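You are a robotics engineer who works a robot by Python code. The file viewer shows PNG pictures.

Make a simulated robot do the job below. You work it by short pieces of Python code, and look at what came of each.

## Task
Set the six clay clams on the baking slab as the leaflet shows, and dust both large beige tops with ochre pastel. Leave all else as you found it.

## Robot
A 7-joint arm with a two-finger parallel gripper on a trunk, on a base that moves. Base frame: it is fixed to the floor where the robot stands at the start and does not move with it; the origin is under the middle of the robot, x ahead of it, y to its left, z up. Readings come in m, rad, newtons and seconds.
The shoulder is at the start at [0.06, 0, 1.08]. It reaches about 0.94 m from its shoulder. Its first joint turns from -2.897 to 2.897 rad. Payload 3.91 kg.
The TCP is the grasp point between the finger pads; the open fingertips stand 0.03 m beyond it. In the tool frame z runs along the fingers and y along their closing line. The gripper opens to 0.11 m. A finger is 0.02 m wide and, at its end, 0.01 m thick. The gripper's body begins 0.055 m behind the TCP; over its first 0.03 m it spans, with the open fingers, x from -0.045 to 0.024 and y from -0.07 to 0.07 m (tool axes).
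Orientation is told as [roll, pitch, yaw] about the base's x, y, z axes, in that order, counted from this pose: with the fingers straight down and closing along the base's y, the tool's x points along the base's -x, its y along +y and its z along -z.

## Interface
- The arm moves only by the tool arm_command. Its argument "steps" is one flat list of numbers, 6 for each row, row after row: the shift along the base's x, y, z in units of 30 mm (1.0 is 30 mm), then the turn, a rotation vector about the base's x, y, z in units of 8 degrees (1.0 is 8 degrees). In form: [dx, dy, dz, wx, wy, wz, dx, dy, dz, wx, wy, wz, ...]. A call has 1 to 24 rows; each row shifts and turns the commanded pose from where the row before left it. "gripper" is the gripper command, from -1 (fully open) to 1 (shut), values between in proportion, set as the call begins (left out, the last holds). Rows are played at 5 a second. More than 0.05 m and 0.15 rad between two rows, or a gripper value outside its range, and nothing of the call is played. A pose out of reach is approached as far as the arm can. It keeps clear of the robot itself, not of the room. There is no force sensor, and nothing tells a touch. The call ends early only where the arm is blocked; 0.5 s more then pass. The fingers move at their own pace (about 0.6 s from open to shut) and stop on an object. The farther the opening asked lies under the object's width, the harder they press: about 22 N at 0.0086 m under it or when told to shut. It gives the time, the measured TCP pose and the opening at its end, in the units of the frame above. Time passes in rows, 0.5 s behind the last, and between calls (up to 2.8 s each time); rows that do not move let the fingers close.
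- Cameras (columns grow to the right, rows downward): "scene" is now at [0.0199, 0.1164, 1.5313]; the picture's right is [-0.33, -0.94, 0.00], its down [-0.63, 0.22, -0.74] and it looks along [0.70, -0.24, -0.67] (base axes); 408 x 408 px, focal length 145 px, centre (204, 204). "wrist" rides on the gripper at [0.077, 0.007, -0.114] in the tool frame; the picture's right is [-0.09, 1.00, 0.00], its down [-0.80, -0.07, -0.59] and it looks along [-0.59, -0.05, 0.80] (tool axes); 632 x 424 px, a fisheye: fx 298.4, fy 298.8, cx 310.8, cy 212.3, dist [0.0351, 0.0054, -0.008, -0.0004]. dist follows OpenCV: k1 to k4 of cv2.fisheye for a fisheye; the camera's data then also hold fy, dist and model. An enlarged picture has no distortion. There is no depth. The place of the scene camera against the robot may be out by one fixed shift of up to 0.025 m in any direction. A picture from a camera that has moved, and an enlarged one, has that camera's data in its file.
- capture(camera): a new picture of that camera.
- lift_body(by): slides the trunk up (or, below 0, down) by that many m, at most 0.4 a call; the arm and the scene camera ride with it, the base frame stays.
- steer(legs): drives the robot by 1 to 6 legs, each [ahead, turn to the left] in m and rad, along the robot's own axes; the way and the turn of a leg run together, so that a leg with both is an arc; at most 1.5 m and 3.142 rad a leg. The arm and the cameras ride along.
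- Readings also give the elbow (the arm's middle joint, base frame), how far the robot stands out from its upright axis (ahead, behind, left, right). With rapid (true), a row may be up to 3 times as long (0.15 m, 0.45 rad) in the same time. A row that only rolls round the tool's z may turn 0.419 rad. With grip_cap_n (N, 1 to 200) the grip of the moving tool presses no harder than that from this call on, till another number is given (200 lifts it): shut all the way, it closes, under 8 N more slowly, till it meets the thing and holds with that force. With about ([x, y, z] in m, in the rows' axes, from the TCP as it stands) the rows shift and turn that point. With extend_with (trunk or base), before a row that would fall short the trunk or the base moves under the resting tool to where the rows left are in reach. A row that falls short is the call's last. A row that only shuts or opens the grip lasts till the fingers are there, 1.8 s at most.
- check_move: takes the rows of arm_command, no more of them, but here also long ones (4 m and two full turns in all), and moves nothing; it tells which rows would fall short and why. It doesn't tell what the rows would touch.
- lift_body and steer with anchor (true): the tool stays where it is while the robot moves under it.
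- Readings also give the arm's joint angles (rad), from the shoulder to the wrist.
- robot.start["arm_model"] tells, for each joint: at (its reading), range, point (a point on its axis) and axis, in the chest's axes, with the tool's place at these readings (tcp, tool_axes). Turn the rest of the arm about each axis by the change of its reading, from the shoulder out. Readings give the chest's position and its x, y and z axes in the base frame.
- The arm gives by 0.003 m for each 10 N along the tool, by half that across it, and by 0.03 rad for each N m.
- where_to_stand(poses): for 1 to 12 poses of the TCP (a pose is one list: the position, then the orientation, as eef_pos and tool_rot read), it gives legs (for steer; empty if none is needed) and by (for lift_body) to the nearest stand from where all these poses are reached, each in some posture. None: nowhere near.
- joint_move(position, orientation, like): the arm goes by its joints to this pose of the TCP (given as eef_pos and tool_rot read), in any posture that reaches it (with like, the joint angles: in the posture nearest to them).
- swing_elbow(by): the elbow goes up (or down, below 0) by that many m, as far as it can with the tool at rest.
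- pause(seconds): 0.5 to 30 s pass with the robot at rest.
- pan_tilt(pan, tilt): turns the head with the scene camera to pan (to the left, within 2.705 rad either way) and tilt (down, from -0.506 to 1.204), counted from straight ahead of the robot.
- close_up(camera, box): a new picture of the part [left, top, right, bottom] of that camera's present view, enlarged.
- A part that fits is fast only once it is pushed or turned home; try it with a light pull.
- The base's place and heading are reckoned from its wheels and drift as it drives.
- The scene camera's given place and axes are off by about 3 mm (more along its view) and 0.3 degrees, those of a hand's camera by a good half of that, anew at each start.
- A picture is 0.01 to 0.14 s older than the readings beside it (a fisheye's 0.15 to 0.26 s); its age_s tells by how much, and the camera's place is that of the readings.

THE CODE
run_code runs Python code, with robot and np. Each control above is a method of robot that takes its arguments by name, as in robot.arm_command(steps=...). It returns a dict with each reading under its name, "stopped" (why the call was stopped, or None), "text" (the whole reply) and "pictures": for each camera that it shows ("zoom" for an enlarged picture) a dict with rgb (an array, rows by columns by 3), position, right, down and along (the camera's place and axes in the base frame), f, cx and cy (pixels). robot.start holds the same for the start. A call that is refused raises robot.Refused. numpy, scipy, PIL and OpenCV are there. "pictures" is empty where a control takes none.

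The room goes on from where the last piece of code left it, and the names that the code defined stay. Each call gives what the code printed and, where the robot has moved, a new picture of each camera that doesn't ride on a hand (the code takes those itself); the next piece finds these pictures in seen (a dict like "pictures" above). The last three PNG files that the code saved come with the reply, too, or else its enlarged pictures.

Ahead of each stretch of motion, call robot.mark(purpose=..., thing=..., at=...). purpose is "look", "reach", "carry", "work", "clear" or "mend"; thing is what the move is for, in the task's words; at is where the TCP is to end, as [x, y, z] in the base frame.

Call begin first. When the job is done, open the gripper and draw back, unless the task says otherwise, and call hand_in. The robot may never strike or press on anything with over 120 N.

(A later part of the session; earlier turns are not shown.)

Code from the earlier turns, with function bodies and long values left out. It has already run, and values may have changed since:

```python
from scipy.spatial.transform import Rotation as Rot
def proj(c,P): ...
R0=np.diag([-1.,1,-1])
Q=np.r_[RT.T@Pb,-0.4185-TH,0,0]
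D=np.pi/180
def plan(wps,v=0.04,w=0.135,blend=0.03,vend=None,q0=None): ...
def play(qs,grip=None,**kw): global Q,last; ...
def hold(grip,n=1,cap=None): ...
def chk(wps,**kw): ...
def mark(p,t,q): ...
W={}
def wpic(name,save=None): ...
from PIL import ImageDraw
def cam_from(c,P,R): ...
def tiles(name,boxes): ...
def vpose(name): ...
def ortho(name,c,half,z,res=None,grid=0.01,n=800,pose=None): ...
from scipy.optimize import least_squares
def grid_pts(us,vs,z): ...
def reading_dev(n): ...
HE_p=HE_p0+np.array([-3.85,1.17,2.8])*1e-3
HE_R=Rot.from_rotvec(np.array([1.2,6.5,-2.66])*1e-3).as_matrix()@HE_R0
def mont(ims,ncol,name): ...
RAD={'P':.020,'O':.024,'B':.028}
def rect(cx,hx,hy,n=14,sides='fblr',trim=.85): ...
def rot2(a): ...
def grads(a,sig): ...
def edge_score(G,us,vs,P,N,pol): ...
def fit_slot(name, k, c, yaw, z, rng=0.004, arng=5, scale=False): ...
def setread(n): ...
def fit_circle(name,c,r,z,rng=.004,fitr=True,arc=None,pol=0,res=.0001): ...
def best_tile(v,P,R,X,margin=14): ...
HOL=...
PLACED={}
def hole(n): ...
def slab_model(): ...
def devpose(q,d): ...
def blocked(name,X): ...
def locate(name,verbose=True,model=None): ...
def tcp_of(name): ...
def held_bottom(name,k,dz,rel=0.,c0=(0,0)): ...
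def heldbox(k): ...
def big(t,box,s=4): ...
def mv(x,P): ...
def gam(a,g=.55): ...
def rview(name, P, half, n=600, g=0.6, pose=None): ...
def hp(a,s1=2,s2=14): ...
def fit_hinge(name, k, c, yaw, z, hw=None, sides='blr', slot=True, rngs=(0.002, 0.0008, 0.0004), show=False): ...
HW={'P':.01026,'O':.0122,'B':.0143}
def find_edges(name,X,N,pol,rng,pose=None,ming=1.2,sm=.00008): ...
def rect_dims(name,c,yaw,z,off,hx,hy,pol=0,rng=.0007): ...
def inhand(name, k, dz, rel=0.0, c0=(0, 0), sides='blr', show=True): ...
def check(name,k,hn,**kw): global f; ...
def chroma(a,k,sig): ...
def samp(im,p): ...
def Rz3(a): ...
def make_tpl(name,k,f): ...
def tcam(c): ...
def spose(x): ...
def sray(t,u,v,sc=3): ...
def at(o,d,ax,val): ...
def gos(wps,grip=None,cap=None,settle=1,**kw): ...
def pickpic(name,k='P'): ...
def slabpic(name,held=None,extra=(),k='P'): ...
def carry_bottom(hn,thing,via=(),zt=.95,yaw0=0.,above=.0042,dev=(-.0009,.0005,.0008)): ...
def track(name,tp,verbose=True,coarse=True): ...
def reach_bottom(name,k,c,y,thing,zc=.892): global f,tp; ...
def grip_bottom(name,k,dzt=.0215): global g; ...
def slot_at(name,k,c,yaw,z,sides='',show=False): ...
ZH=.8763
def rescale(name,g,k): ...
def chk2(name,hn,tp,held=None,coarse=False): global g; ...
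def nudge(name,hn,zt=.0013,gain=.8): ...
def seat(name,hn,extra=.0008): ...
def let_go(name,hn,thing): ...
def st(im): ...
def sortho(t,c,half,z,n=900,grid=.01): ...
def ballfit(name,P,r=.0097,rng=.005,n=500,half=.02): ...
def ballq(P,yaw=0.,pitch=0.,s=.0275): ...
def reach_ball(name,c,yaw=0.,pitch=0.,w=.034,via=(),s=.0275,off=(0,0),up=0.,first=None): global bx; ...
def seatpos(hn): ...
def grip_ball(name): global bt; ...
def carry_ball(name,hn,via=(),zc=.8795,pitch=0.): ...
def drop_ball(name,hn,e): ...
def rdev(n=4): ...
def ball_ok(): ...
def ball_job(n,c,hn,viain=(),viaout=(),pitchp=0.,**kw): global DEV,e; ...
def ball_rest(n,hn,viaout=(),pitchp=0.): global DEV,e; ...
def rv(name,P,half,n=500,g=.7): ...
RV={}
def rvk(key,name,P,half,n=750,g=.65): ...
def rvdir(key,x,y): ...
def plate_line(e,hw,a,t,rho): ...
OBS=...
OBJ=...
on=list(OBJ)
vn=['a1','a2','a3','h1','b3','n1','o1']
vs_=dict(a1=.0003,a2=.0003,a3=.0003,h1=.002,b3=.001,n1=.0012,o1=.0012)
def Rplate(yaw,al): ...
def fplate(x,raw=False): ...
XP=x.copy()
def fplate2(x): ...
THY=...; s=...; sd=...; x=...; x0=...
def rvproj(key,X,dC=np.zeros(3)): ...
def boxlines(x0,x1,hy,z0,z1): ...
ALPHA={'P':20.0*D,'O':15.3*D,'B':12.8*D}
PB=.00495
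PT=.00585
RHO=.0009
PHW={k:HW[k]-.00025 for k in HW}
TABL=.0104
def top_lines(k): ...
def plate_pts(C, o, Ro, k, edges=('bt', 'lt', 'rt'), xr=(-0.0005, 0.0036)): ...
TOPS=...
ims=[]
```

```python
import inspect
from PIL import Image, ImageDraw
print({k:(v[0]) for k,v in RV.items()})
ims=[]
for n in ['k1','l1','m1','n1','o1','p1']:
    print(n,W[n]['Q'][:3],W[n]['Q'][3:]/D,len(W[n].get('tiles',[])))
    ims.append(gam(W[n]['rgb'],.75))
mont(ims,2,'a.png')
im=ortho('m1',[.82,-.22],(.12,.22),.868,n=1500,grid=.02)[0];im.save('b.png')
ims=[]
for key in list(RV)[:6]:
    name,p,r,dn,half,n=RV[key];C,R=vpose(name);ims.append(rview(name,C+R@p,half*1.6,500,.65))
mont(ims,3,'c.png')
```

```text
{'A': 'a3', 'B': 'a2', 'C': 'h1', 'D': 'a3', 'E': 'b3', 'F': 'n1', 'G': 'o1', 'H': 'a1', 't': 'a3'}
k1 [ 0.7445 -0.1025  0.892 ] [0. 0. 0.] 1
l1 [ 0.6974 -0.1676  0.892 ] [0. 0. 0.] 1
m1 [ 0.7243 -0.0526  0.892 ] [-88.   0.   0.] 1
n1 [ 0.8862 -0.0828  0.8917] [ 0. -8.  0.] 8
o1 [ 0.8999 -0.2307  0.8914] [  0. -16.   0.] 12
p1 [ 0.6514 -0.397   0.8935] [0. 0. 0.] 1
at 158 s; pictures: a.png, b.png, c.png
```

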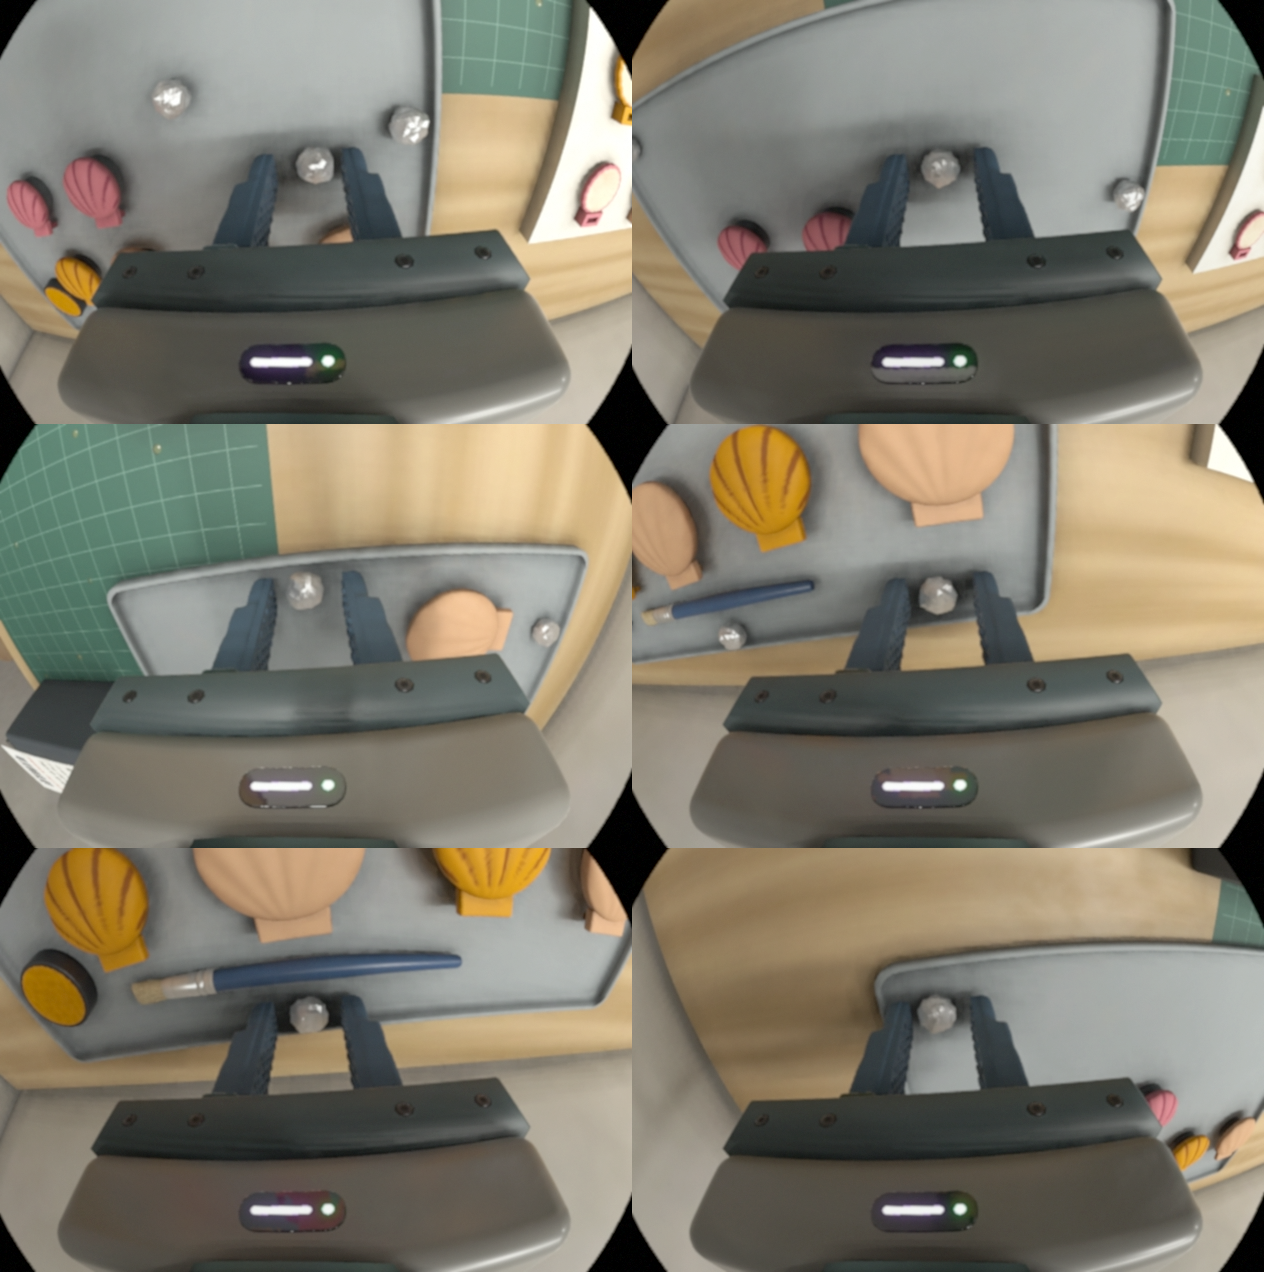

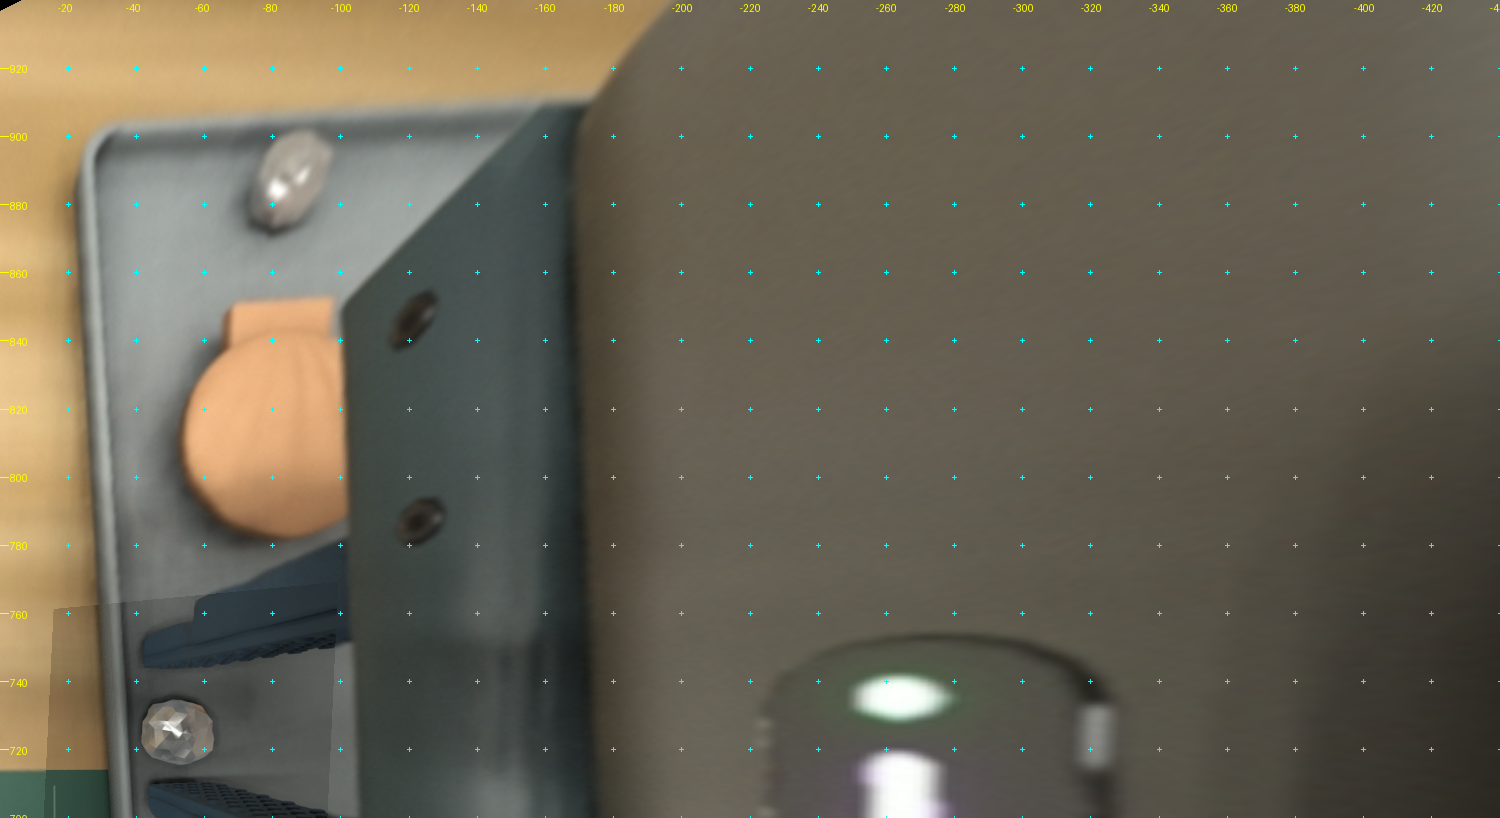

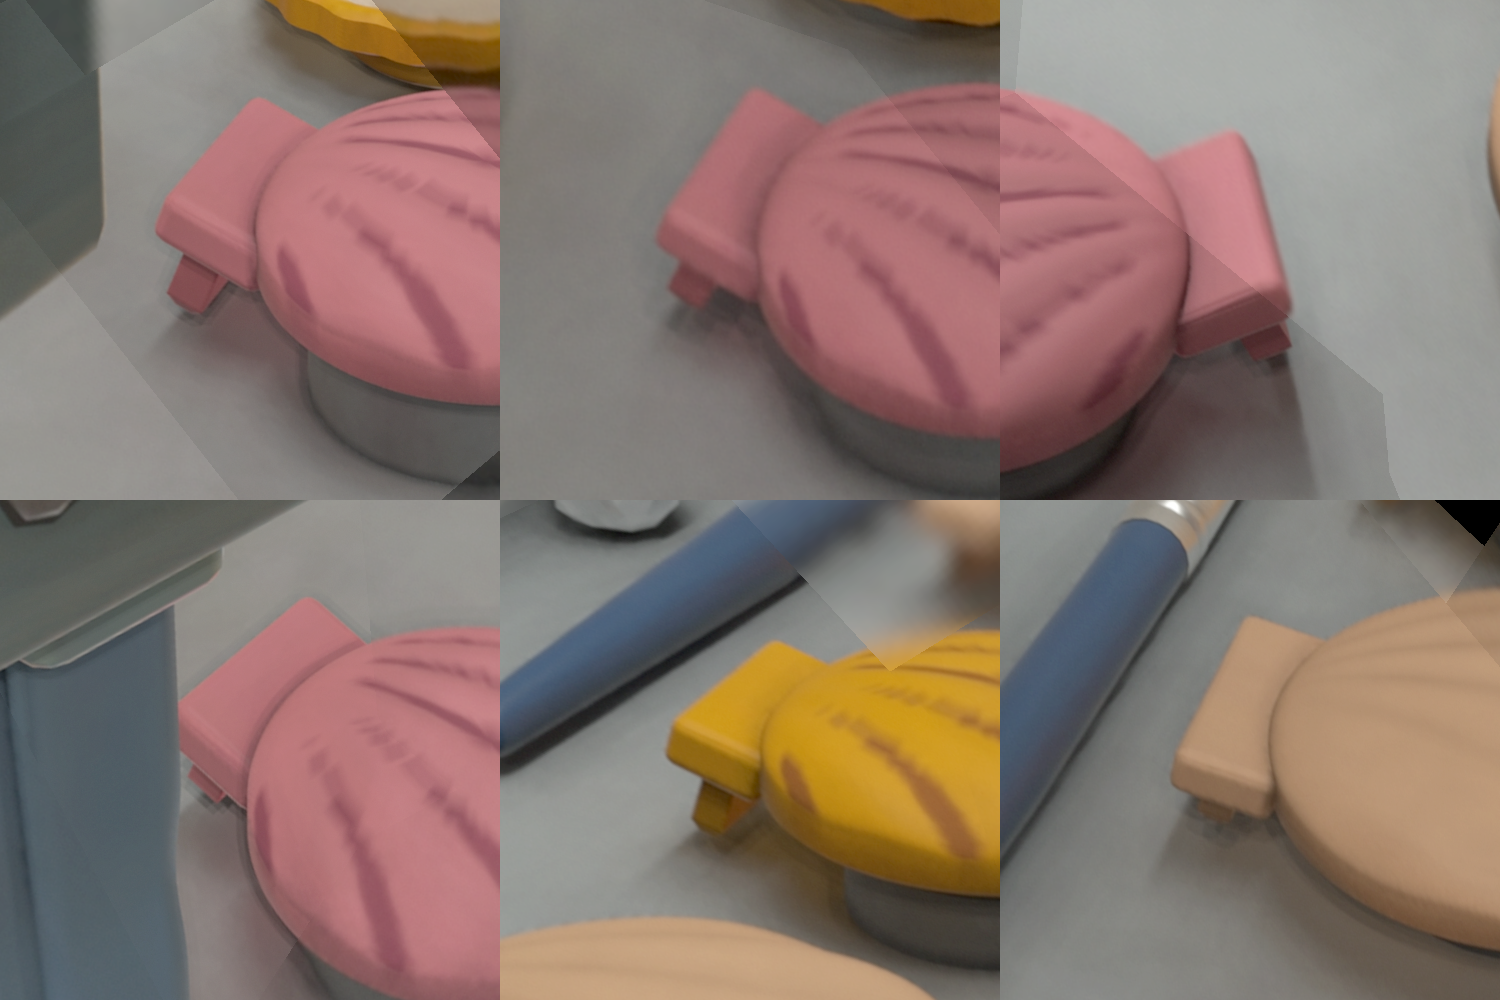

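```python
for hn,p in PLACED.items():
    p['c']=p['new']['c'].copy();p['yaw']=float(p['new']['yaw']);p['slot']=p['new']['slot'].copy()
print(R0)
PH=(R0@HE_p,R0@HE_R)      # camera in the hand frame (axes as the table's when the tool is upright)
OH=np.array([-.0065,0,-.032])
ZT=.8675
TNAME={'P':'small pink top','O':'orange top','B':'large beige top'}
def hand_of(name):
    T,Rt_=tcp_of(name);return T,Rt_@R0
def fit_top(name,k,o,Ro,shell=None,sp=(.003,.003,.0012),sr=(.004,.004,.03),rngs=(.003,.001,.0005),edges=('bt','lt','rt')):
    # pose of the hinge plate in the hand frame
    C,R=PH;x=np.zeros(6)
    def pose(x): return o+x[:3],Rot.from_rotvec(x[3:]).as_matrix()@Ro
    for rng in rngs:
        o1,R1=pose(x);P,N,E=plate_pts(C,o1,R1,k,edges)
        if shell is not None: P=np.r_[P,shell[0]];N=np.r_[N,shell[1]];E=np.r_[E,['sh']*len(shell[0])]
        X=o1+P@R1.T;NN=N@R1.T
        rays,ok,_=find_edges(name,X,NN,np.zeros(len(X)),rng,pose=PH,ming=.8);d=rays[ok]@R.T
        def f(x,raw=False):
            o1,R1=pose(x);Y=o1+P[ok]@R1.T-C;r=((d*(Y*d).sum(1)[:,None]-Y)*(N[ok]@R1.T)).sum(1)
            if raw: return r
            r=r/(rng/6);r=np.sign(r)*np.sqrt(2*np.log1p(r*r/2))*.5
            return np.r_[r,x[:3]/sp,x[3:]/sr]
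        x=least_squares(f,x,x_scale=[1e-3]*3+[.02]*3).x
    r=f(x,True);o1,R1=pose(x);Eo=E[ok]
    return dict(o=o1,R=R1,k=k,name=name,res={str(e):(int((Eo==e).sum()),round(float(np.median(r[Eo==e]))*1e3,2),round(float(np.median(np.abs(r[Eo==e])))*1e3,2)) for e in sorted(set(Eo))},found=C+d*np.linalg.norm(o1+P[ok]@R1.T-C,axis=1)[:,None])
def hview(name,P,half,n=700,g=.8,pts=(),lines=()):
    C,R=PH;P=np.array(P);d=P-C;d/=np.linalg.norm(d);r=np.cross(d,[0,0,1.]);r/=np.linalg.norm(r);dn=np.cross(d,r)
    im=rview(name,P,half,n,g,pose=PH);dr=ImageDraw.Draw(im)
    def pj(X):
        Y=X-C;Y=Y*(np.linalg.norm(P-C)/(Y@d))[:,None]-(P-C);return np.c_[(Y@r/half+1)*n/2,(Y@dn/half+1)*n/2]
    for X,col in pts:
        for px,py in pj(X): dr.ellipse([px-1,py-1,px+1,py+1],fill=col)
    for a,b,col in lines:
        p=pj(np.array([a,b]));dr.line([tuple(p[0]),tuple(p[1])],fill=col)
    dr.text((4,4),name,fill=(255,255,0));return im
def show_top(f,shell=None,n=700):
    k=f['k'];P,N,E=plate_pts(PH[0],f['o'],f['R'],k)
    if shell is not None: P=np.r_[P,shell[0]]
    pts=[(f['o']+P@f['R'].T,(0,255,0)),(f['found'],(0,0,255))]
    return [hview(f['name'],f['o']+f['R']@[0,0,PT],.022,n,pts=pts),hview(f['name'],f['o']+f['R']@[-RAD[k],0,.008],RAD[k]+.018,n,pts=pts)]
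def toppic(name,k):
    wpic(name);setread(name)
    c=cam_from(W[name],*PH);p=proj(c,OH+[0,0,.004]);s=105
    p2=proj(c,OH+[-RAD[k]-.005,0,.008]);s2={'P':130,'O':150,'B':170}[k]
    tiles(name,[[p[0]-s/2,p[1]-s/2,p[0]+s/2,p[1]+s/2],[p2[0]-s2/2,max(0,p2[1]-s2/2),p2[0]+s2/2,max(0,p2[1]-s2/2)+s2]])
def topq(tn,yaw=3.3*D,up=0.,off=(0,0)):
    k=tn[0];o=np.r_[np.array(TOPS[tn])+off,ZT+up];return np.r_[o-Rplate(yaw,ALPHA[k])@OH,yaw,-ALPHA[k],0]
def reach_top(name,tn,via=(),up=.004,off=(0,0),first=None,zt=.96):
    global ft
    k=tn[0];q=topq(tn,up=up,off=off);mark('reach',TNAME[k],topq(tn))
    top=q.copy();top[2]=zt
    qs=plan([[Q[0],Q[1],zt,Q[3],Q[4]]]+list(via)+[top,q],blend=.03);qs+=[qs[-1]]
    if first: play(qs[:first+1]);qs=qs[first:]
    play(qs,2*PHW[k]+.011)
    toppic(name,k);see_top(name,tn)
def see_top(name,tn):
    global ft
    k=tn[0];T,H=hand_of(name);o=H.T@(np.r_[TOPS[tn],ZT]-T);Ro=H.T@Rplate(3.3*D,ALPHA[k])
    ft=fit_top(name,k,o,Ro);ow=T+H@ft['o'];Rw=H@ft['R']
    print('plate in hand mm',(ft['o']*1e3).round(2),'rot deg',(Rot.from_matrix(ft['R']).as_rotvec()/D).round(2),'world',ow.round(4),'yaw %.2f'%(np.arctan2(Rw[1,0],Rw[0,0])/D),ft['res'])
    mont(show_top(ft),2,'a.png')
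TOPS['B1'][1]-=.0006;TOPS['O1'][0]-=.001;TOPS['O2'][0]-=.001
q=topq('P1',up=.004);print(q)
chk([[Q[0],Q[1],.96],np.r_[q[:2],.96,q[3:]],q])
for tn in TOPS:
    q=topq(tn);print(tn,q[:3].round(4),np.linalg.norm(q[:2]-[.208,0]).round(3))
reach_top('q1','P1')
```

```text
[[-1.  0.  0.]
 [ 0.  1.  0.]
 [ 0.  0. -1.]]
[ 0.7612 -0.2396  0.9038  0.0576 -0.3491  0.    ]
every row is in reach
B1 [ 0.8428 -0.0782  0.9001] 0.64
O1 [ 0.8418 -0.1556  0.9001] 0.653
B2 [ 0.8515 -0.2333  0.9001] 0.684
O2 [ 0.8513 -0.3116  0.9001] 0.715
P1 [ 0.7612 -0.2396  0.8998] 0.603
P2 [ 0.766  -0.3176  0.8998] 0.642
t 161.1 cmd [ 0.7612 -0.2396  0.9038] [  3.3 -20.    0. ] | meas-cmd mm [ 1.5 -2.  -1.4] rot mrad [ 2.  -2.8  2.1] grip 0.0312 stopped None
   joints [0.333, 0.752, -0.201, 1.681, 0.682, 0.503, -1.084] elbow [ 0.478  -0.0998  1.3324] chest z 1.0804
plate in hand mm [-10.67   1.94 -32.63] rot deg [-0.12  0.12  0.07] world [ 0.7637 -0.2387  0.8694] yaw 3.53 {'bt': (24, -0.0, 0.0), 'lt': (10, 0.05, 0.05), 'rt': (10, 0.05, 0.05)}
at 161 s; pictures: scene, a.png
```

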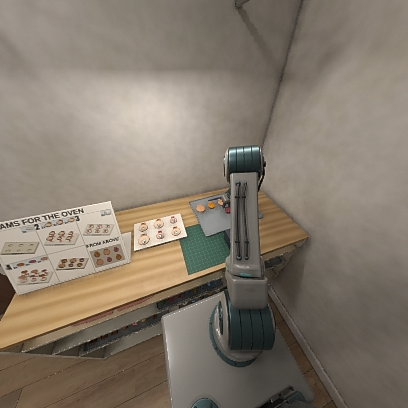

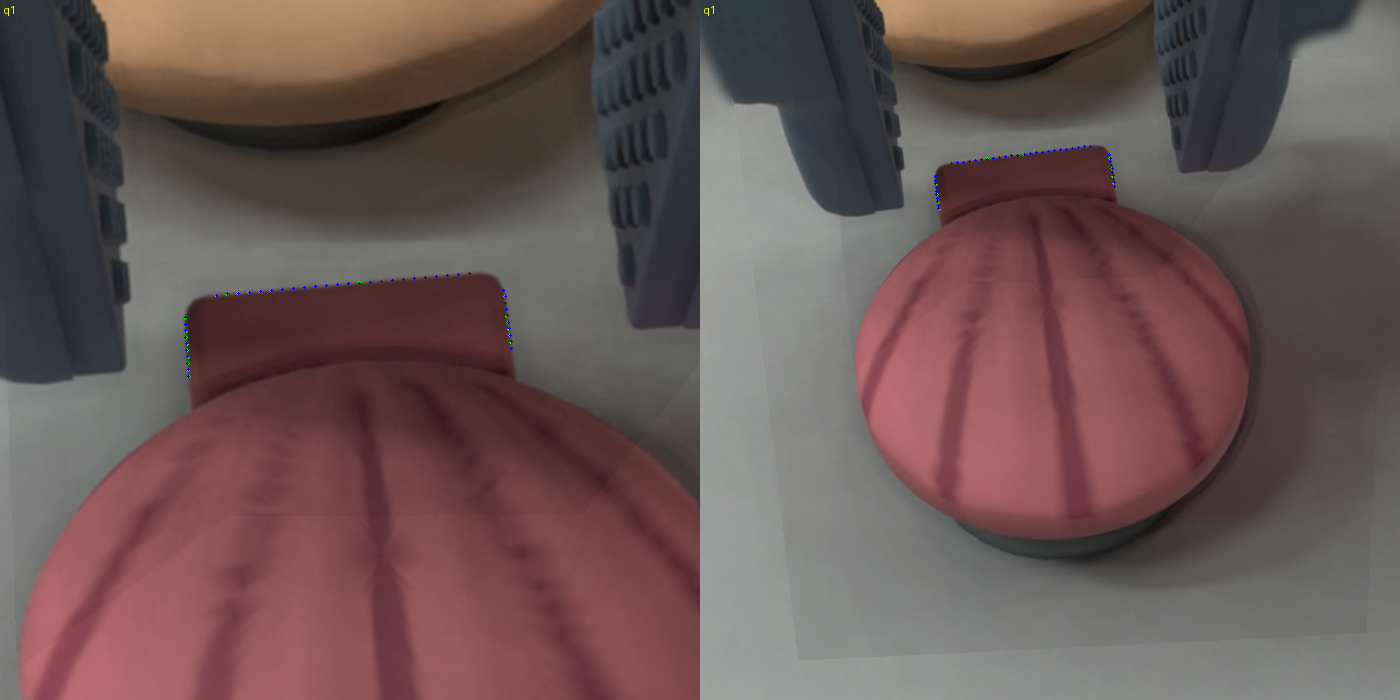

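```python
PHW0=dict(PHW)
for dw in(0,.0001,.00025):
    PHW={k:PHW0[k]+dw for k in PHW0}
    T,H=hand_of('q1');o=H.T@(np.r_[TOPS['P1'],ZT]-T);Ro=H.T@Rplate(3.3*D,ALPHA['P'])
    f=fit_top('q1','P',o,Ro,sp=(.01,.01,.01));print(dw,(f['o']*1e3).round(2),(T+H@f['o']).round(4),f['res'])
# cross-check with other views of the same plate
def world_fit(name,tn,sp=(.01,.01,.01)):
    k=tn[0];T,H=hand_of(name);o=H.T@(np.r_[TOPS[tn],ZT]-T);Ro=H.T@Rplate(3.3*D,ALPHA[k])
    f=fit_top(name,k,o,Ro,sp=sp,rngs=(.002,.0008,.0005));return T+H@f['o'],f
for name,tn in(('n1','B1'),('n1','O1'),('o1','B2'),('o1','O1'),('o1','O2')):
    try:
        ow,f=world_fit(name,tn);print(name,tn,ow.round(4),TOPS[tn],f['res'])
    except Exception as e: print(name,tn,e)
# shell outline in the pre-grasp picture
def shell_model(f,zs=.0005):
    k=f['k'];name=f['name'];C,R=PH;Rl=f['R']@Rot.from_euler('y',ALPHA[k]).as_matrix()   # level frame of the top
    t=np.r_[np.linspace(60,300,49)]*D;x=np.array([-RAD[k]-.005,0,RAD[k]])
    for rng in(.004,.0015,.001):
        N=np.c_[np.cos(t),np.sin(t),0*t];X=f['o']+(np.r_[x[:2],zs]+x[2]*N)@Rl.T
        rays,ok,_=find_edges(name,X,N@Rl.T,np.zeros(len(X)),rng,pose=PH,ming=.8)
        d=rays@R.T@Rl;c=Rl.T@(C-f['o']);Y=c+d*((zs-c[2])/np.where(ok,d[:,2],1))[:,None]
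        x=least_squares(lambda x:np.hypot(*(Y[ok,:2]-x[:2]).T)-x[2],x,loss='cauchy',f_scale=.0003).x
    r=np.hypot(*(Y[:,:2]-x[:2]).T)-x[2];ok&=np.abs(r)<.0008
    print('shell',(x*1e3).round(2),ok.sum(),'res %.2f'%(np.median(np.abs(r[ok]))*1e3))
    A=f['R'].T@Rl;P=Y[ok]@A.T;Tn=np.cross(N[ok],[0,0,1.]);n=np.cross(Tn,d[ok]);n*=np.sign((n*N[ok]).sum(1))[:,None]/np.linalg.norm(n,axis=1)[:,None]
    return P,n@A.T
see_top('q1','P1');sh=shell_model(ft);mont(show_top(ft,sh),2,'a.png')
```

```text
0 [-10.94   1.96 -32.07] [ 0.7633 -0.2388  0.8699] {'bt': (24, -0.0, 0.0), 'lt': (10, 0.0, 0.01), 'rt': (10, 0.0, 0.0)}
0.0001 [-10.29   1.91 -33.42] [ 0.7644 -0.2387  0.8688] {'bt': (24, -0.0, 0.0), 'lt': (10, 0.0, 0.01), 'rt': (10, 0.0, 0.0)}
0.00025 [ -9.3    1.82 -35.46] [ 0.766  -0.2387  0.8672] {'bt': (24, -0.0, 0.0), 'lt': (10, 0.0, 0.01), 'rt': (10, 0.0, 0.0)}
n1 B1 [ 0.8441 -0.0782  0.8663] [0.8435, -0.0782] {'bt': (24, -0.0, 0.02), 'lt': (10, -0.0, 0.01), 'rt': (10, -0.0, 0.01)}
n1 O1 [ 0.8414 -0.1507  0.875 ] [0.844, -0.1555] {'bt': (24, 0.0, 0.0), 'lt': (10, 0.0, 0.01), 'rt': (10, 0.0, 0.01)}
o1 B2 [ 0.8534 -0.2336  0.8651] [0.8522, -0.2333] {'bt': (24, -0.01, 0.02), 'lt': (10, 0.0, 0.01), 'rt': (10, -0.01, 0.02)}
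o1 O1 [ 0.8462 -0.1528  0.8619] [0.844, -0.1555] {'bt': (24, 0.0, 0.01), 'lt': (10, -0.01, 0.02), 'rt': (10, -0.01, 0.02)}
o1 O2 [ 0.8543 -0.3129  0.8648] [0.8535, -0.3115] {'bt': (24, 0.0, 0.01), 'lt': (10, 0.0, 0.01), 'rt': (10, 0.0, 0.0)}
plate in hand mm [ -9.32   1.82 -35.42] rot deg [-0.11  0.12  0.07] world [ 0.766  -0.2387  0.8673] yaw 3.53 {'bt': (24, -0.0, 0.0), 'lt': (10, 0.0, 0.0), 'rt': (10, 0.0, 0.0)}
shell [-24.27  -0.08  21.43] 40 res 0.09
at 161 s; pictures: a.png
```

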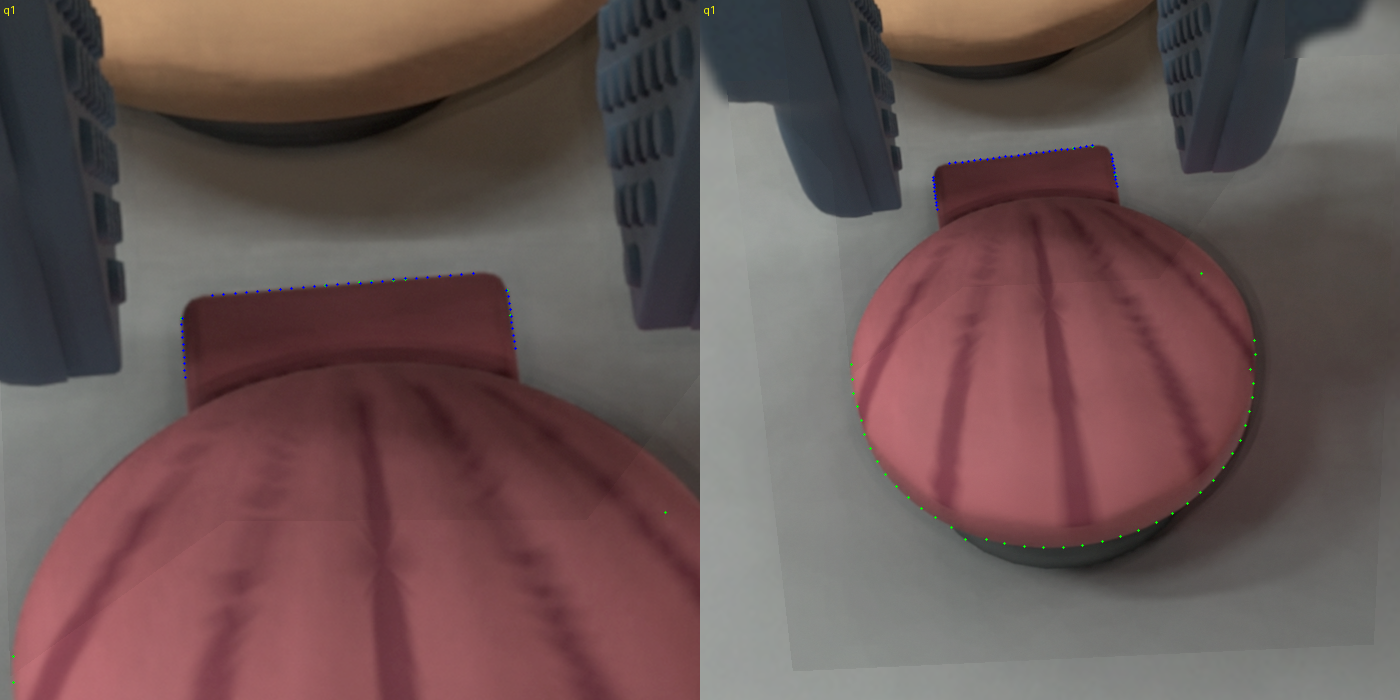

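```python
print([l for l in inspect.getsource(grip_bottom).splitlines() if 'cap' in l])
PHW={k:HW[k]-.00005 for k in HW}
see_top('q1','P1');sh=shell_model(ft);f0=ft
def grip_top(name,cap=16):
    global ft,fg
    k=ft['k'];T,H=hand_of(ft['name']);q=Q.copy();q[:3]+=H@(ft['o']-OH)
    Rw=H@ft['R'];dy=np.arctan2(ft['R'][1,0],ft['R'][0,0])
    if abs(dy)>.5*D: q[3]+=dy
    gos([q],v=.004,settle=1)
    hold(0,1,cap=cap)
    toppic(name,k);ft=fg=fit_top(name,k,OH,np.eye(3),sh,sp=(.003,.003,.003),sr=(.02,.02,.03));say_top(ft)
    mont(show_top(ft,sh),2,'a.png')
def say_top(f): print(f['name'],'plate in hand mm',(f['o']*1e3).round(2),'rot deg',(Rot.from_matrix(f['R']).as_rotvec()/D).round(2),f['res'])
grip_top('q2')
T,H=hand_of('q2');print((T+H@ft['o']).round(4))
```

```text
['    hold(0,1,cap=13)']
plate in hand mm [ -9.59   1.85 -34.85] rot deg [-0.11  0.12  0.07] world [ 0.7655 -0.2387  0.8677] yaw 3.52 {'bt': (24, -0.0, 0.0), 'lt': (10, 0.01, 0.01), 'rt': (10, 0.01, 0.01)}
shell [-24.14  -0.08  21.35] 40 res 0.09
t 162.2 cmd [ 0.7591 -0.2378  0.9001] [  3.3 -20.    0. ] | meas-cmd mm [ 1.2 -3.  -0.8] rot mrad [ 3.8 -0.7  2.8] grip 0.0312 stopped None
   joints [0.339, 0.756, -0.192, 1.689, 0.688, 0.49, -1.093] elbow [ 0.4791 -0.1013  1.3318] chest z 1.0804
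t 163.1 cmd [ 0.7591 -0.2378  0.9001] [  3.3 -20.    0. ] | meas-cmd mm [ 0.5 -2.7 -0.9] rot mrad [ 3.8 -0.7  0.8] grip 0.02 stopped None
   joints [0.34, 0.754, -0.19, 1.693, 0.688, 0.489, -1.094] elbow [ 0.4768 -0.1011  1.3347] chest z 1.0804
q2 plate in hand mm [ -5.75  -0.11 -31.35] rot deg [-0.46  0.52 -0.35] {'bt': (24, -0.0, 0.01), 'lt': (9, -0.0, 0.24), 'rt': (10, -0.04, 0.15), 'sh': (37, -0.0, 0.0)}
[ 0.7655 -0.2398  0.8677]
at 163 s; pictures: scene, a.png
```

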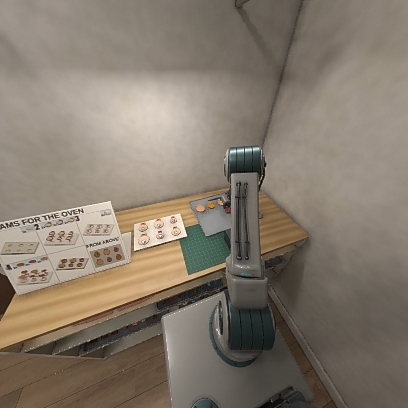

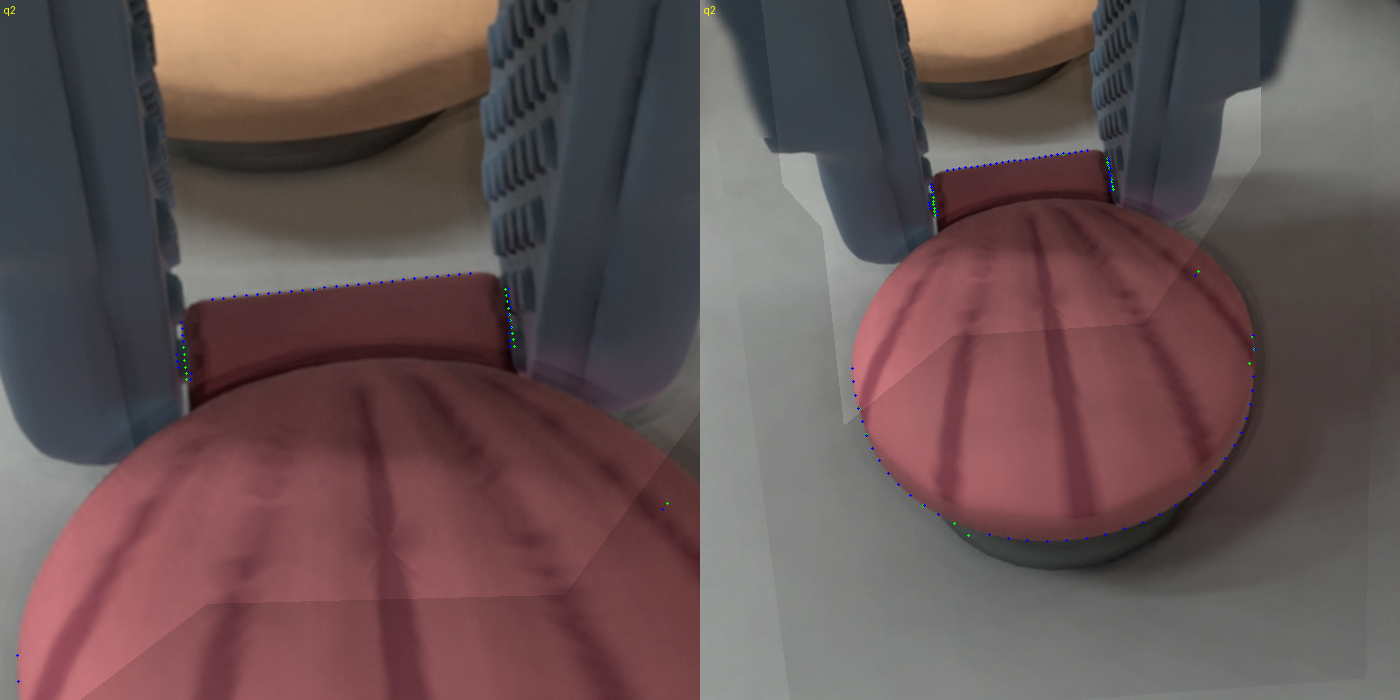

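```python
toppic('q3','P');ft=fg=fit_top('q3','P',OH,np.eye(3),sh,sp=(.003,.003,.003),sr=(.02,.02,.03),edges=('bt',));say_top(ft)
mont(show_top(ft,sh),2,'a.png');print(W['q3'].get('age_s'))
```

```text
q3 plate in hand mm [ -5.75  -0.02 -31.35] rot deg [-0.34  0.53 -0.16] {'bt': (24, -0.0, 0.0), 'sh': (38, -0.0, 0.01)}
0.188
at 163 s; pictures: a.png
```

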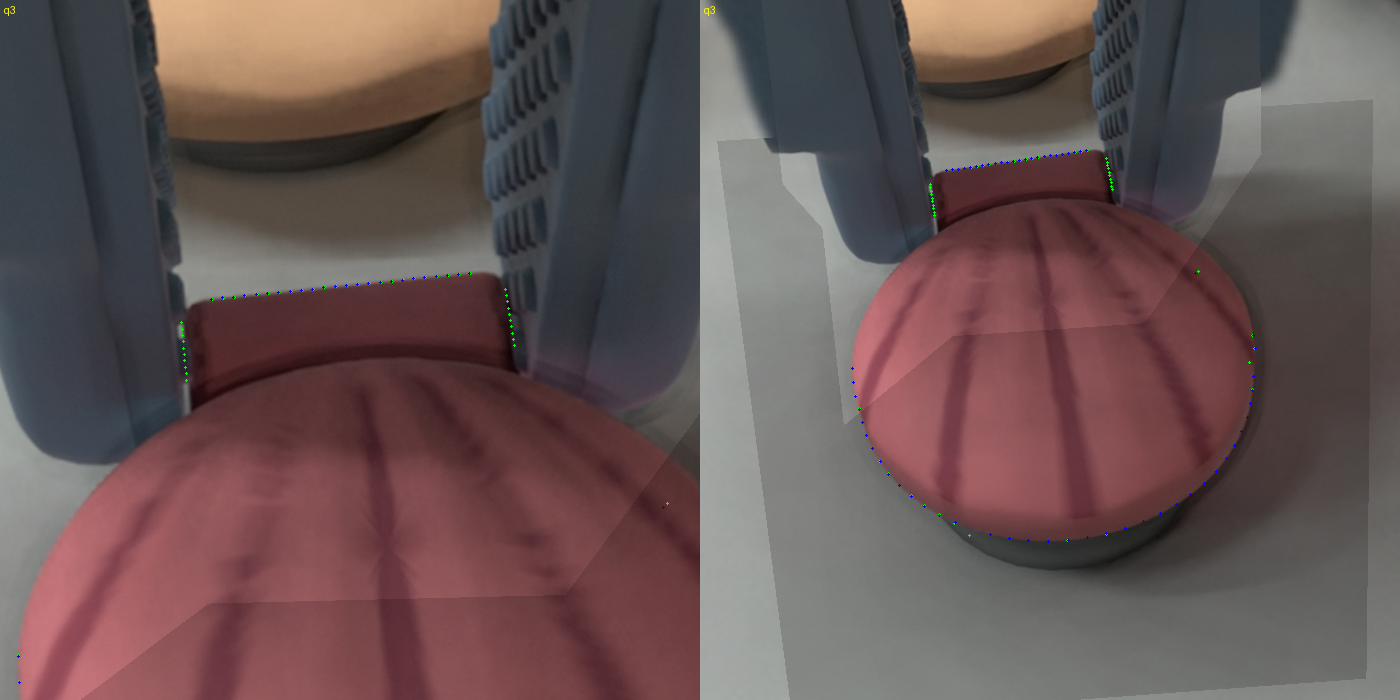

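```python
def track_top(name,f):
    return fit_top(name,f['k'],f['o'],f['R'],sh,sp=(.002,.0005,.002),sr=(.01,.05,.01),rngs=(.0015,.0007,.0004),edges=('bt',))
def seatq(hn,f,above,dev=(0,0,0)):
    # hand pose that puts the plate square over the slot, its underside 'above' over the block
    p=PLACED[hn];H=Rz3(p['yaw'])@f['R'].T;e=Rot.from_matrix(H).as_euler('xyz')
    q=np.array([0,0,0,e[2],e[1],e[0]]);q[:3]=np.r_[p['slot'],ZH+above]-H@f['o']-np.array(dev);return q
def topheld(k): return ((-.012,-RAD[k]-.003,.002),(2*RAD[k]+.016,RAD[k]+.003,.036))
def slab_top(name,hn,show=True):
    global ft,err
    k=HOL[hn][2];toppic(name,k);W[name]['held']=topheld(k)
    tiles(name,[[x,y,x+130,y+125] for y in(0,115) for x in(20,135,365,480)]+[[250,0,380,125]])
    locate(name);ft=track_top(name,fg);say_top(ft);T,H=hand_of(name);p=PLACED[hn]
    o=T+H@ft['o'];Rw=Rz3(p['yaw']).T@H@ft['R'];tip=o+H@ft['R']@[0,0,-TABL];err=np.r_[tip[:2]-p['slot'],o[2]-ZH]
    print('   tab tip - slot mm',(err[:2]*1e3).round(2),'plate above block %.2f'%(err[2]*1e3),'rot deg',(Rot.from_matrix(Rw).as_rotvec()/D).round(2))
    if show: mont(show_top(ft,sh),2,'a.png')
def carry_top(n,hn,via=(),zt=.96,dev=(.001,-.0005,.0005),check=0,above=.004):
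    k=HOL[hn][2];q=seatq(hn,fg,TABL+above,dev);mark('carry',TNAME[k],seatq(hn,fg,0))
    a=Q.copy();a[2]=zt;b=q.copy();b[2]=zt
    qs=plan([a]+list(via)+[b,q],blend=.03);qs+=[qs[-1]]*2
    if check:
        play(qs[:check+1]);qs=qs[check:];toppic(n+'l',k);f=track_top(n+'l',fg);say_top(f)
        if np.linalg.norm(f['o']-fg['o'])>.001 or Rot.from_matrix(f['R']@fg['R'].T).magnitude()>2*D:
            mont(show_top(f,sh),2,'a.png');print('STOP');return False
    play(qs);slab_top(n,hn);return True
PLACED['BR']['skip']=True
carry_top('q4','BR',check=1)
gam(W[list(W)[-1]]['rgb'],.8).resize((1264,848),Image.LANCZOS).save('b.png')
```

```text
t 163.8 cmd [ 0.7591 -0.2378  0.9198] [  3.3 -20.    0. ] | meas-cmd mm [-0.  -2.6 -2.1] rot mrad [ 3.8 -0.7  0.8] grip 0.02 stopped None
   joints [0.323, 0.719, -0.215, 1.693, 0.663, 0.525, -1.063] elbow [ 0.4701 -0.0968  1.3418] chest z 1.0804
q4l plate in hand mm [ -5.72  -0.06 -31.44] rot deg [-0.13  0.49 -0.39] {'bt': (23, 0.0, 0.02), 'sh': (38, -0.0, 0.01)}
t 166.6 cmd [0.7941 0.1053 0.9216] [-1.1 -0.5  0.3] | meas-cmd mm [ 1.4 -3.3 -1.5] rot mrad [4.1 0.2 7.3] grip 0.02 stopped None
   joints [-0.436, 0.843, -0.435, 1.463, 0.419, 0.916, -0.106] elbow [0.4924 0.1194 1.3081] chest z 1.0806
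q4 dev [ 0.65 -1.46 -1.56  3.11 -2.82 10.09] read [ 0.9 -3.5 -1.1  4.6 -0.3  7.5] sd [0.16 0.1  0.14] res mm 0.069 {'edge': 54, 'sBM': 8, 'sFL': 9, 'sBL': 16}
q4 plate in hand mm [ -5.69   0.   -31.42] rot deg [-0.34  0.49 -0.14] {'bt': (24, -0.0, 0.0), 'sh': (36, 0.0, 0.01)}
   tab tip - slot mm [-0.17 -0.87] plate above block 12.25 rot deg [ 0.19 -0.19  0.6 ]
at 167 s; pictures: scene, a.png, b.png
```

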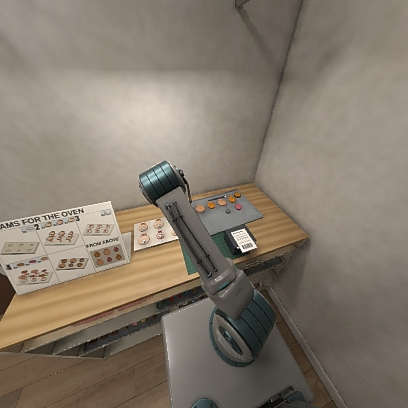

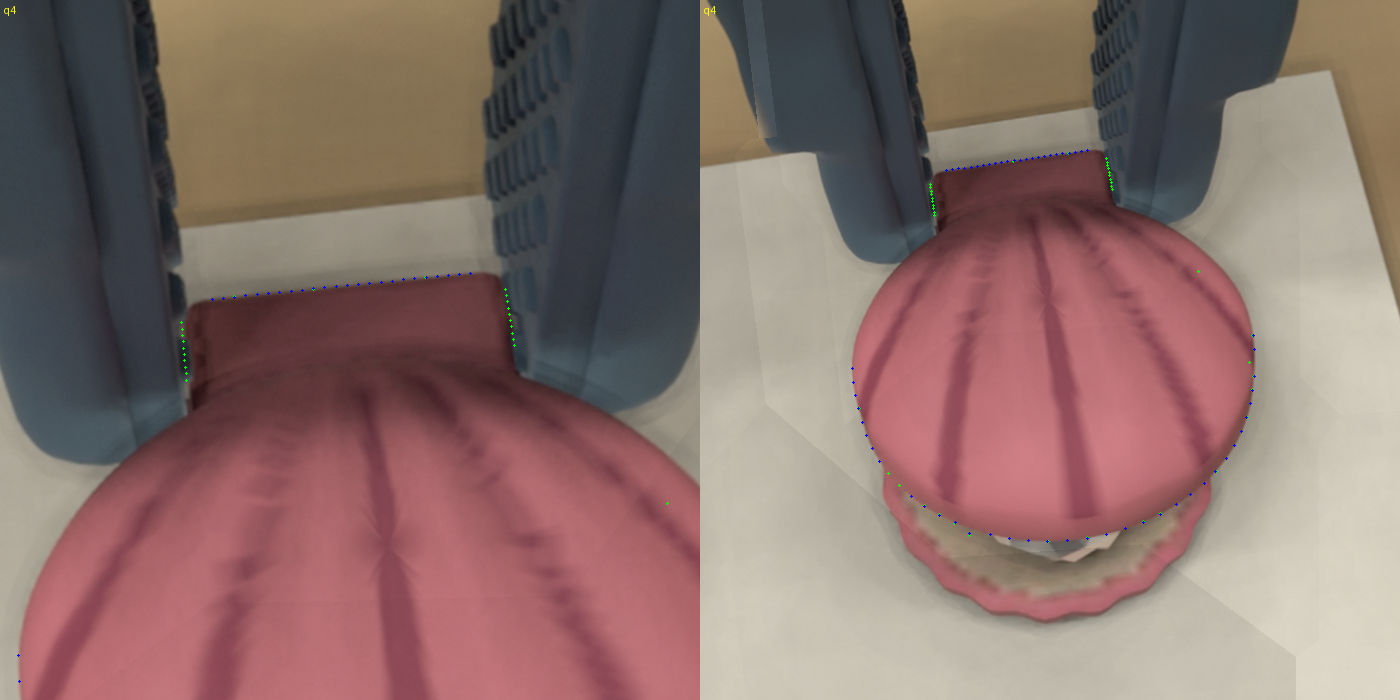

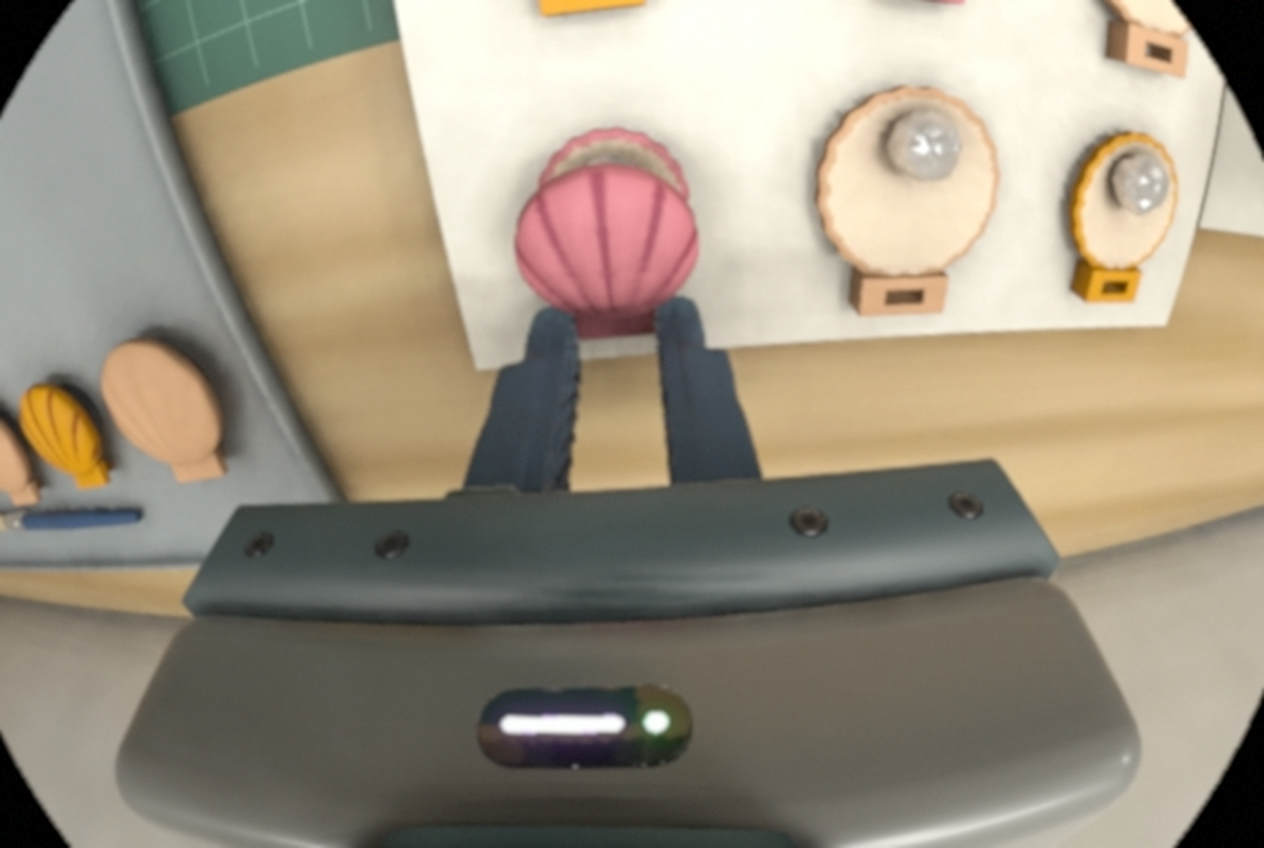

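```python
from scipy.ndimage import gaussian_filter1d
def rim_model(name,hn,z=.872,arc=62):
    k=HOL[hn][2];p=PLACED[hn];t=np.linspace(180-arc,180+arc,90)*D;N=np.c_[np.cos(t),np.sin(t),0*t]
    X=np.r_[p['c'],z]+(RAD[k])*N;C,R=vpose(name)
    rays,ok,o=find_edges(name,X,N,np.ones(len(X)),.0022,ming=1.0);Y=X+o[:,None]*N
    Tn=np.gradient(gaussian_filter1d(Y,1.2,axis=0,mode='nearest'),axis=0);n=np.cross(Tn,[0,0,1.]);n/=np.linalg.norm(n,axis=1)[:,None]
    ok&=(n*N).sum(1)>.8
    return Y[ok],n[ok],np.r_[p['c'],z]
def rim_track(name,rm,x0=None):
    Y,n,c=rm;C,R=vpose(name);x=np.zeros(3) if x0 is None else np.array(x0,float)
    for rng in(.0018,.0008,.0004):
        rays,ok,o=find_edges(name,Y+x,n,np.ones(len(Y)),rng,ming=1.0);d=rays[ok]@R.T
        def f(x):
            Z=Y[ok]+x;return ((C+d*((Z[:,2]-C[2])/d[:,2])[:,None]-Z)*n[ok]).sum(1)
        x=least_squares(f,x,loss='cauchy',f_scale=rng/6,x_scale=1e-3).x
    print('   bottom front rim moved mm',(x*1e3).round(2),'n',ok.sum(),'res %.3f'%(np.median(np.abs(f(x)))*1e3));return x
rm=rim_model('q4','BR');print(len(rm[0]));rim_track('q4',rm)
def lower_top(name,hn,to,v=.003,lat=True,settle=1,dyaw=0.):
    q=Q.copy();wps=[]
    if lat:
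        q[:2]-=err[:2];q[3]+=dyaw
        if err[2]>TABL+.0006:
            q1=q.copy();q1[2]-=max(0,err[2]-TABL-.001);wps.append(q1)
    q[2]=Q[2]-(err[2]-to);wps.append(q)
    gos(wps,v=v,blend=.0005,settle=settle);slab_top(name,hn);rim_track(name,rm)
lower_top('q5','BR',TABL-.002,v=.002,dyaw=-.4*D)
```

```text
90
   bottom front rim moved mm [-0.02  0.    0.18] n 90 res 0.006
t 167.7 cmd [0.7943 0.1061 0.9178] [-1.5 -0.5  0.3] | meas-cmd mm [ 2.4 -1.7 -0.2] rot mrad [-4.9  1.4  4.2] grip 0.02 stopped None
   joints [-0.445, 0.852, -0.44, 1.454, 0.415, 0.92, -0.089] elbow [0.4944 0.1183 1.3041] chest z 1.0806
q5 dev [ 1.14 -0.28  0.36 -4.79 -0.46  8.57] read [ 2.3 -1.7  0.  -3.7  1.8  6. ] sd [0.15 0.1  0.13] res mm 0.037 {'edge': 53, 'sBM': 8, 'sFL': 1, 'sBL': 16}
q5 plate in hand mm [ -5.71   0.03 -31.4 ] rot deg [-0.34  0.52 -0.07] {'bt': (24, 0.0, 0.01), 'sh': (37, -0.0, 0.02)}
   tab tip - slot mm [0.37 0.92] plate above block 10.35 rot deg [-0.27 -0.04  0.19]
   bottom front rim moved mm [0.03 0.03 0.13] n 90 res 0.008
at 168 s; pictures: scene, a.png
```

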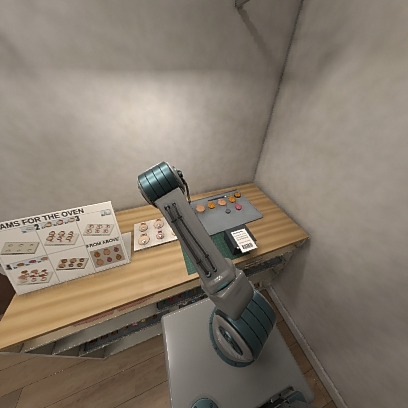

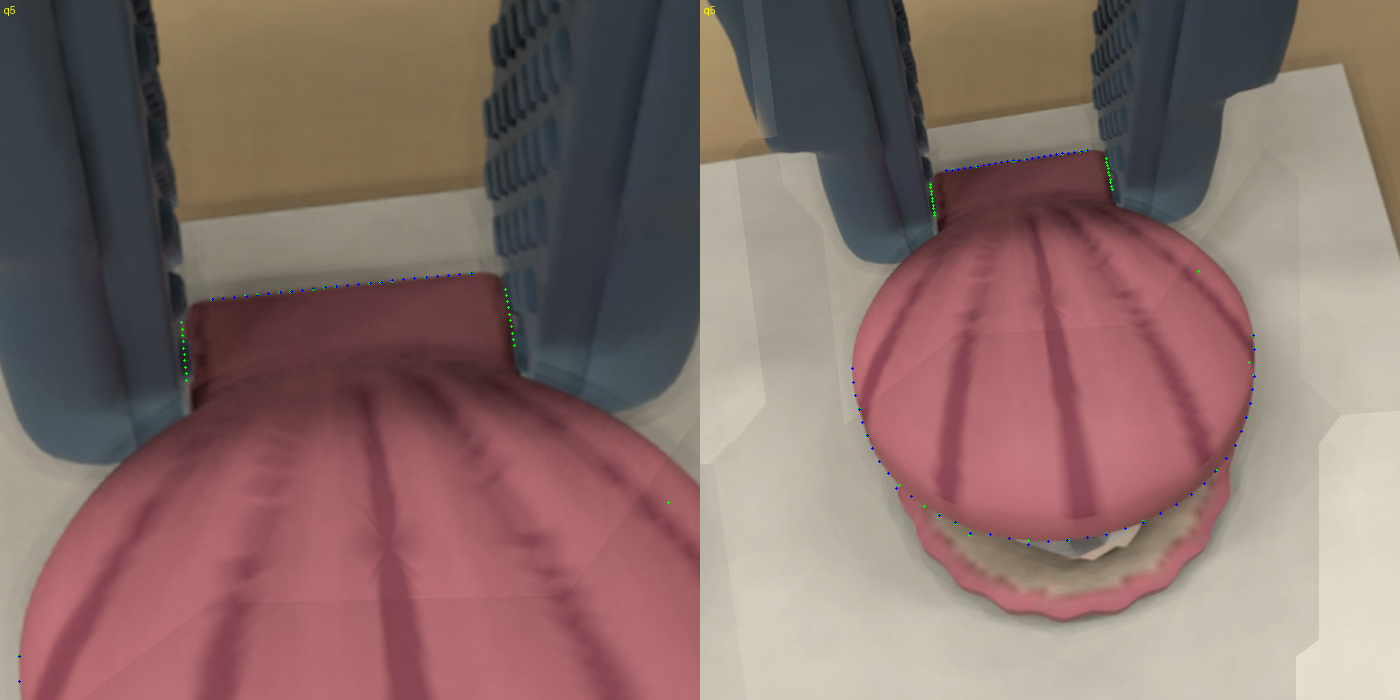

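```python
q=Q.copy();q[:2]-=err[:2]*.8;q[2]-=.0006;q2=q.copy();q2[2]=Q[2]-.004
gos([q,q2],v=.002,blend=.0005,settle=1);slab_top('q6','BR');rim_track('q6',rm)
```

```text
t 168.8 cmd [0.794  0.1054 0.9138] [-1.5 -0.5  0.3] | meas-cmd mm [ 1.4 -1.9 -0.3] rot mrad [-4.9  1.4  4.2] grip 0.02 stopped None
   joints [-0.443, 0.855, -0.436, 1.461, 0.417, 0.909, -0.091] elbow [0.4957 0.118  1.3044] chest z 1.0806
q6 dev [ 0.55 -0.1   0.8  -5.07 -0.45  8.2 ] read [ 0.9 -1.9 -0.2 -5.5  1.9  5.7] sd [0.16 0.1  0.14] res mm 0.045 {'edge': 50, 'sBM': 7, 'sBL': 16}
q6 plate in hand mm [ -5.72   0.07 -31.43] rot deg [-0.38  0.54  0.06] {'bt': (24, -0.0, 0.02), 'sh': (37, -0.0, 0.02)}
   tab tip - slot mm [-0.52  0.39] plate above block 6.77 rot deg [-0.33 -0.03  0.29]
   bottom front rim moved mm [-0.24  0.06 -0.23] n 90 res 0.015
at 169 s; pictures: scene, a.png
```

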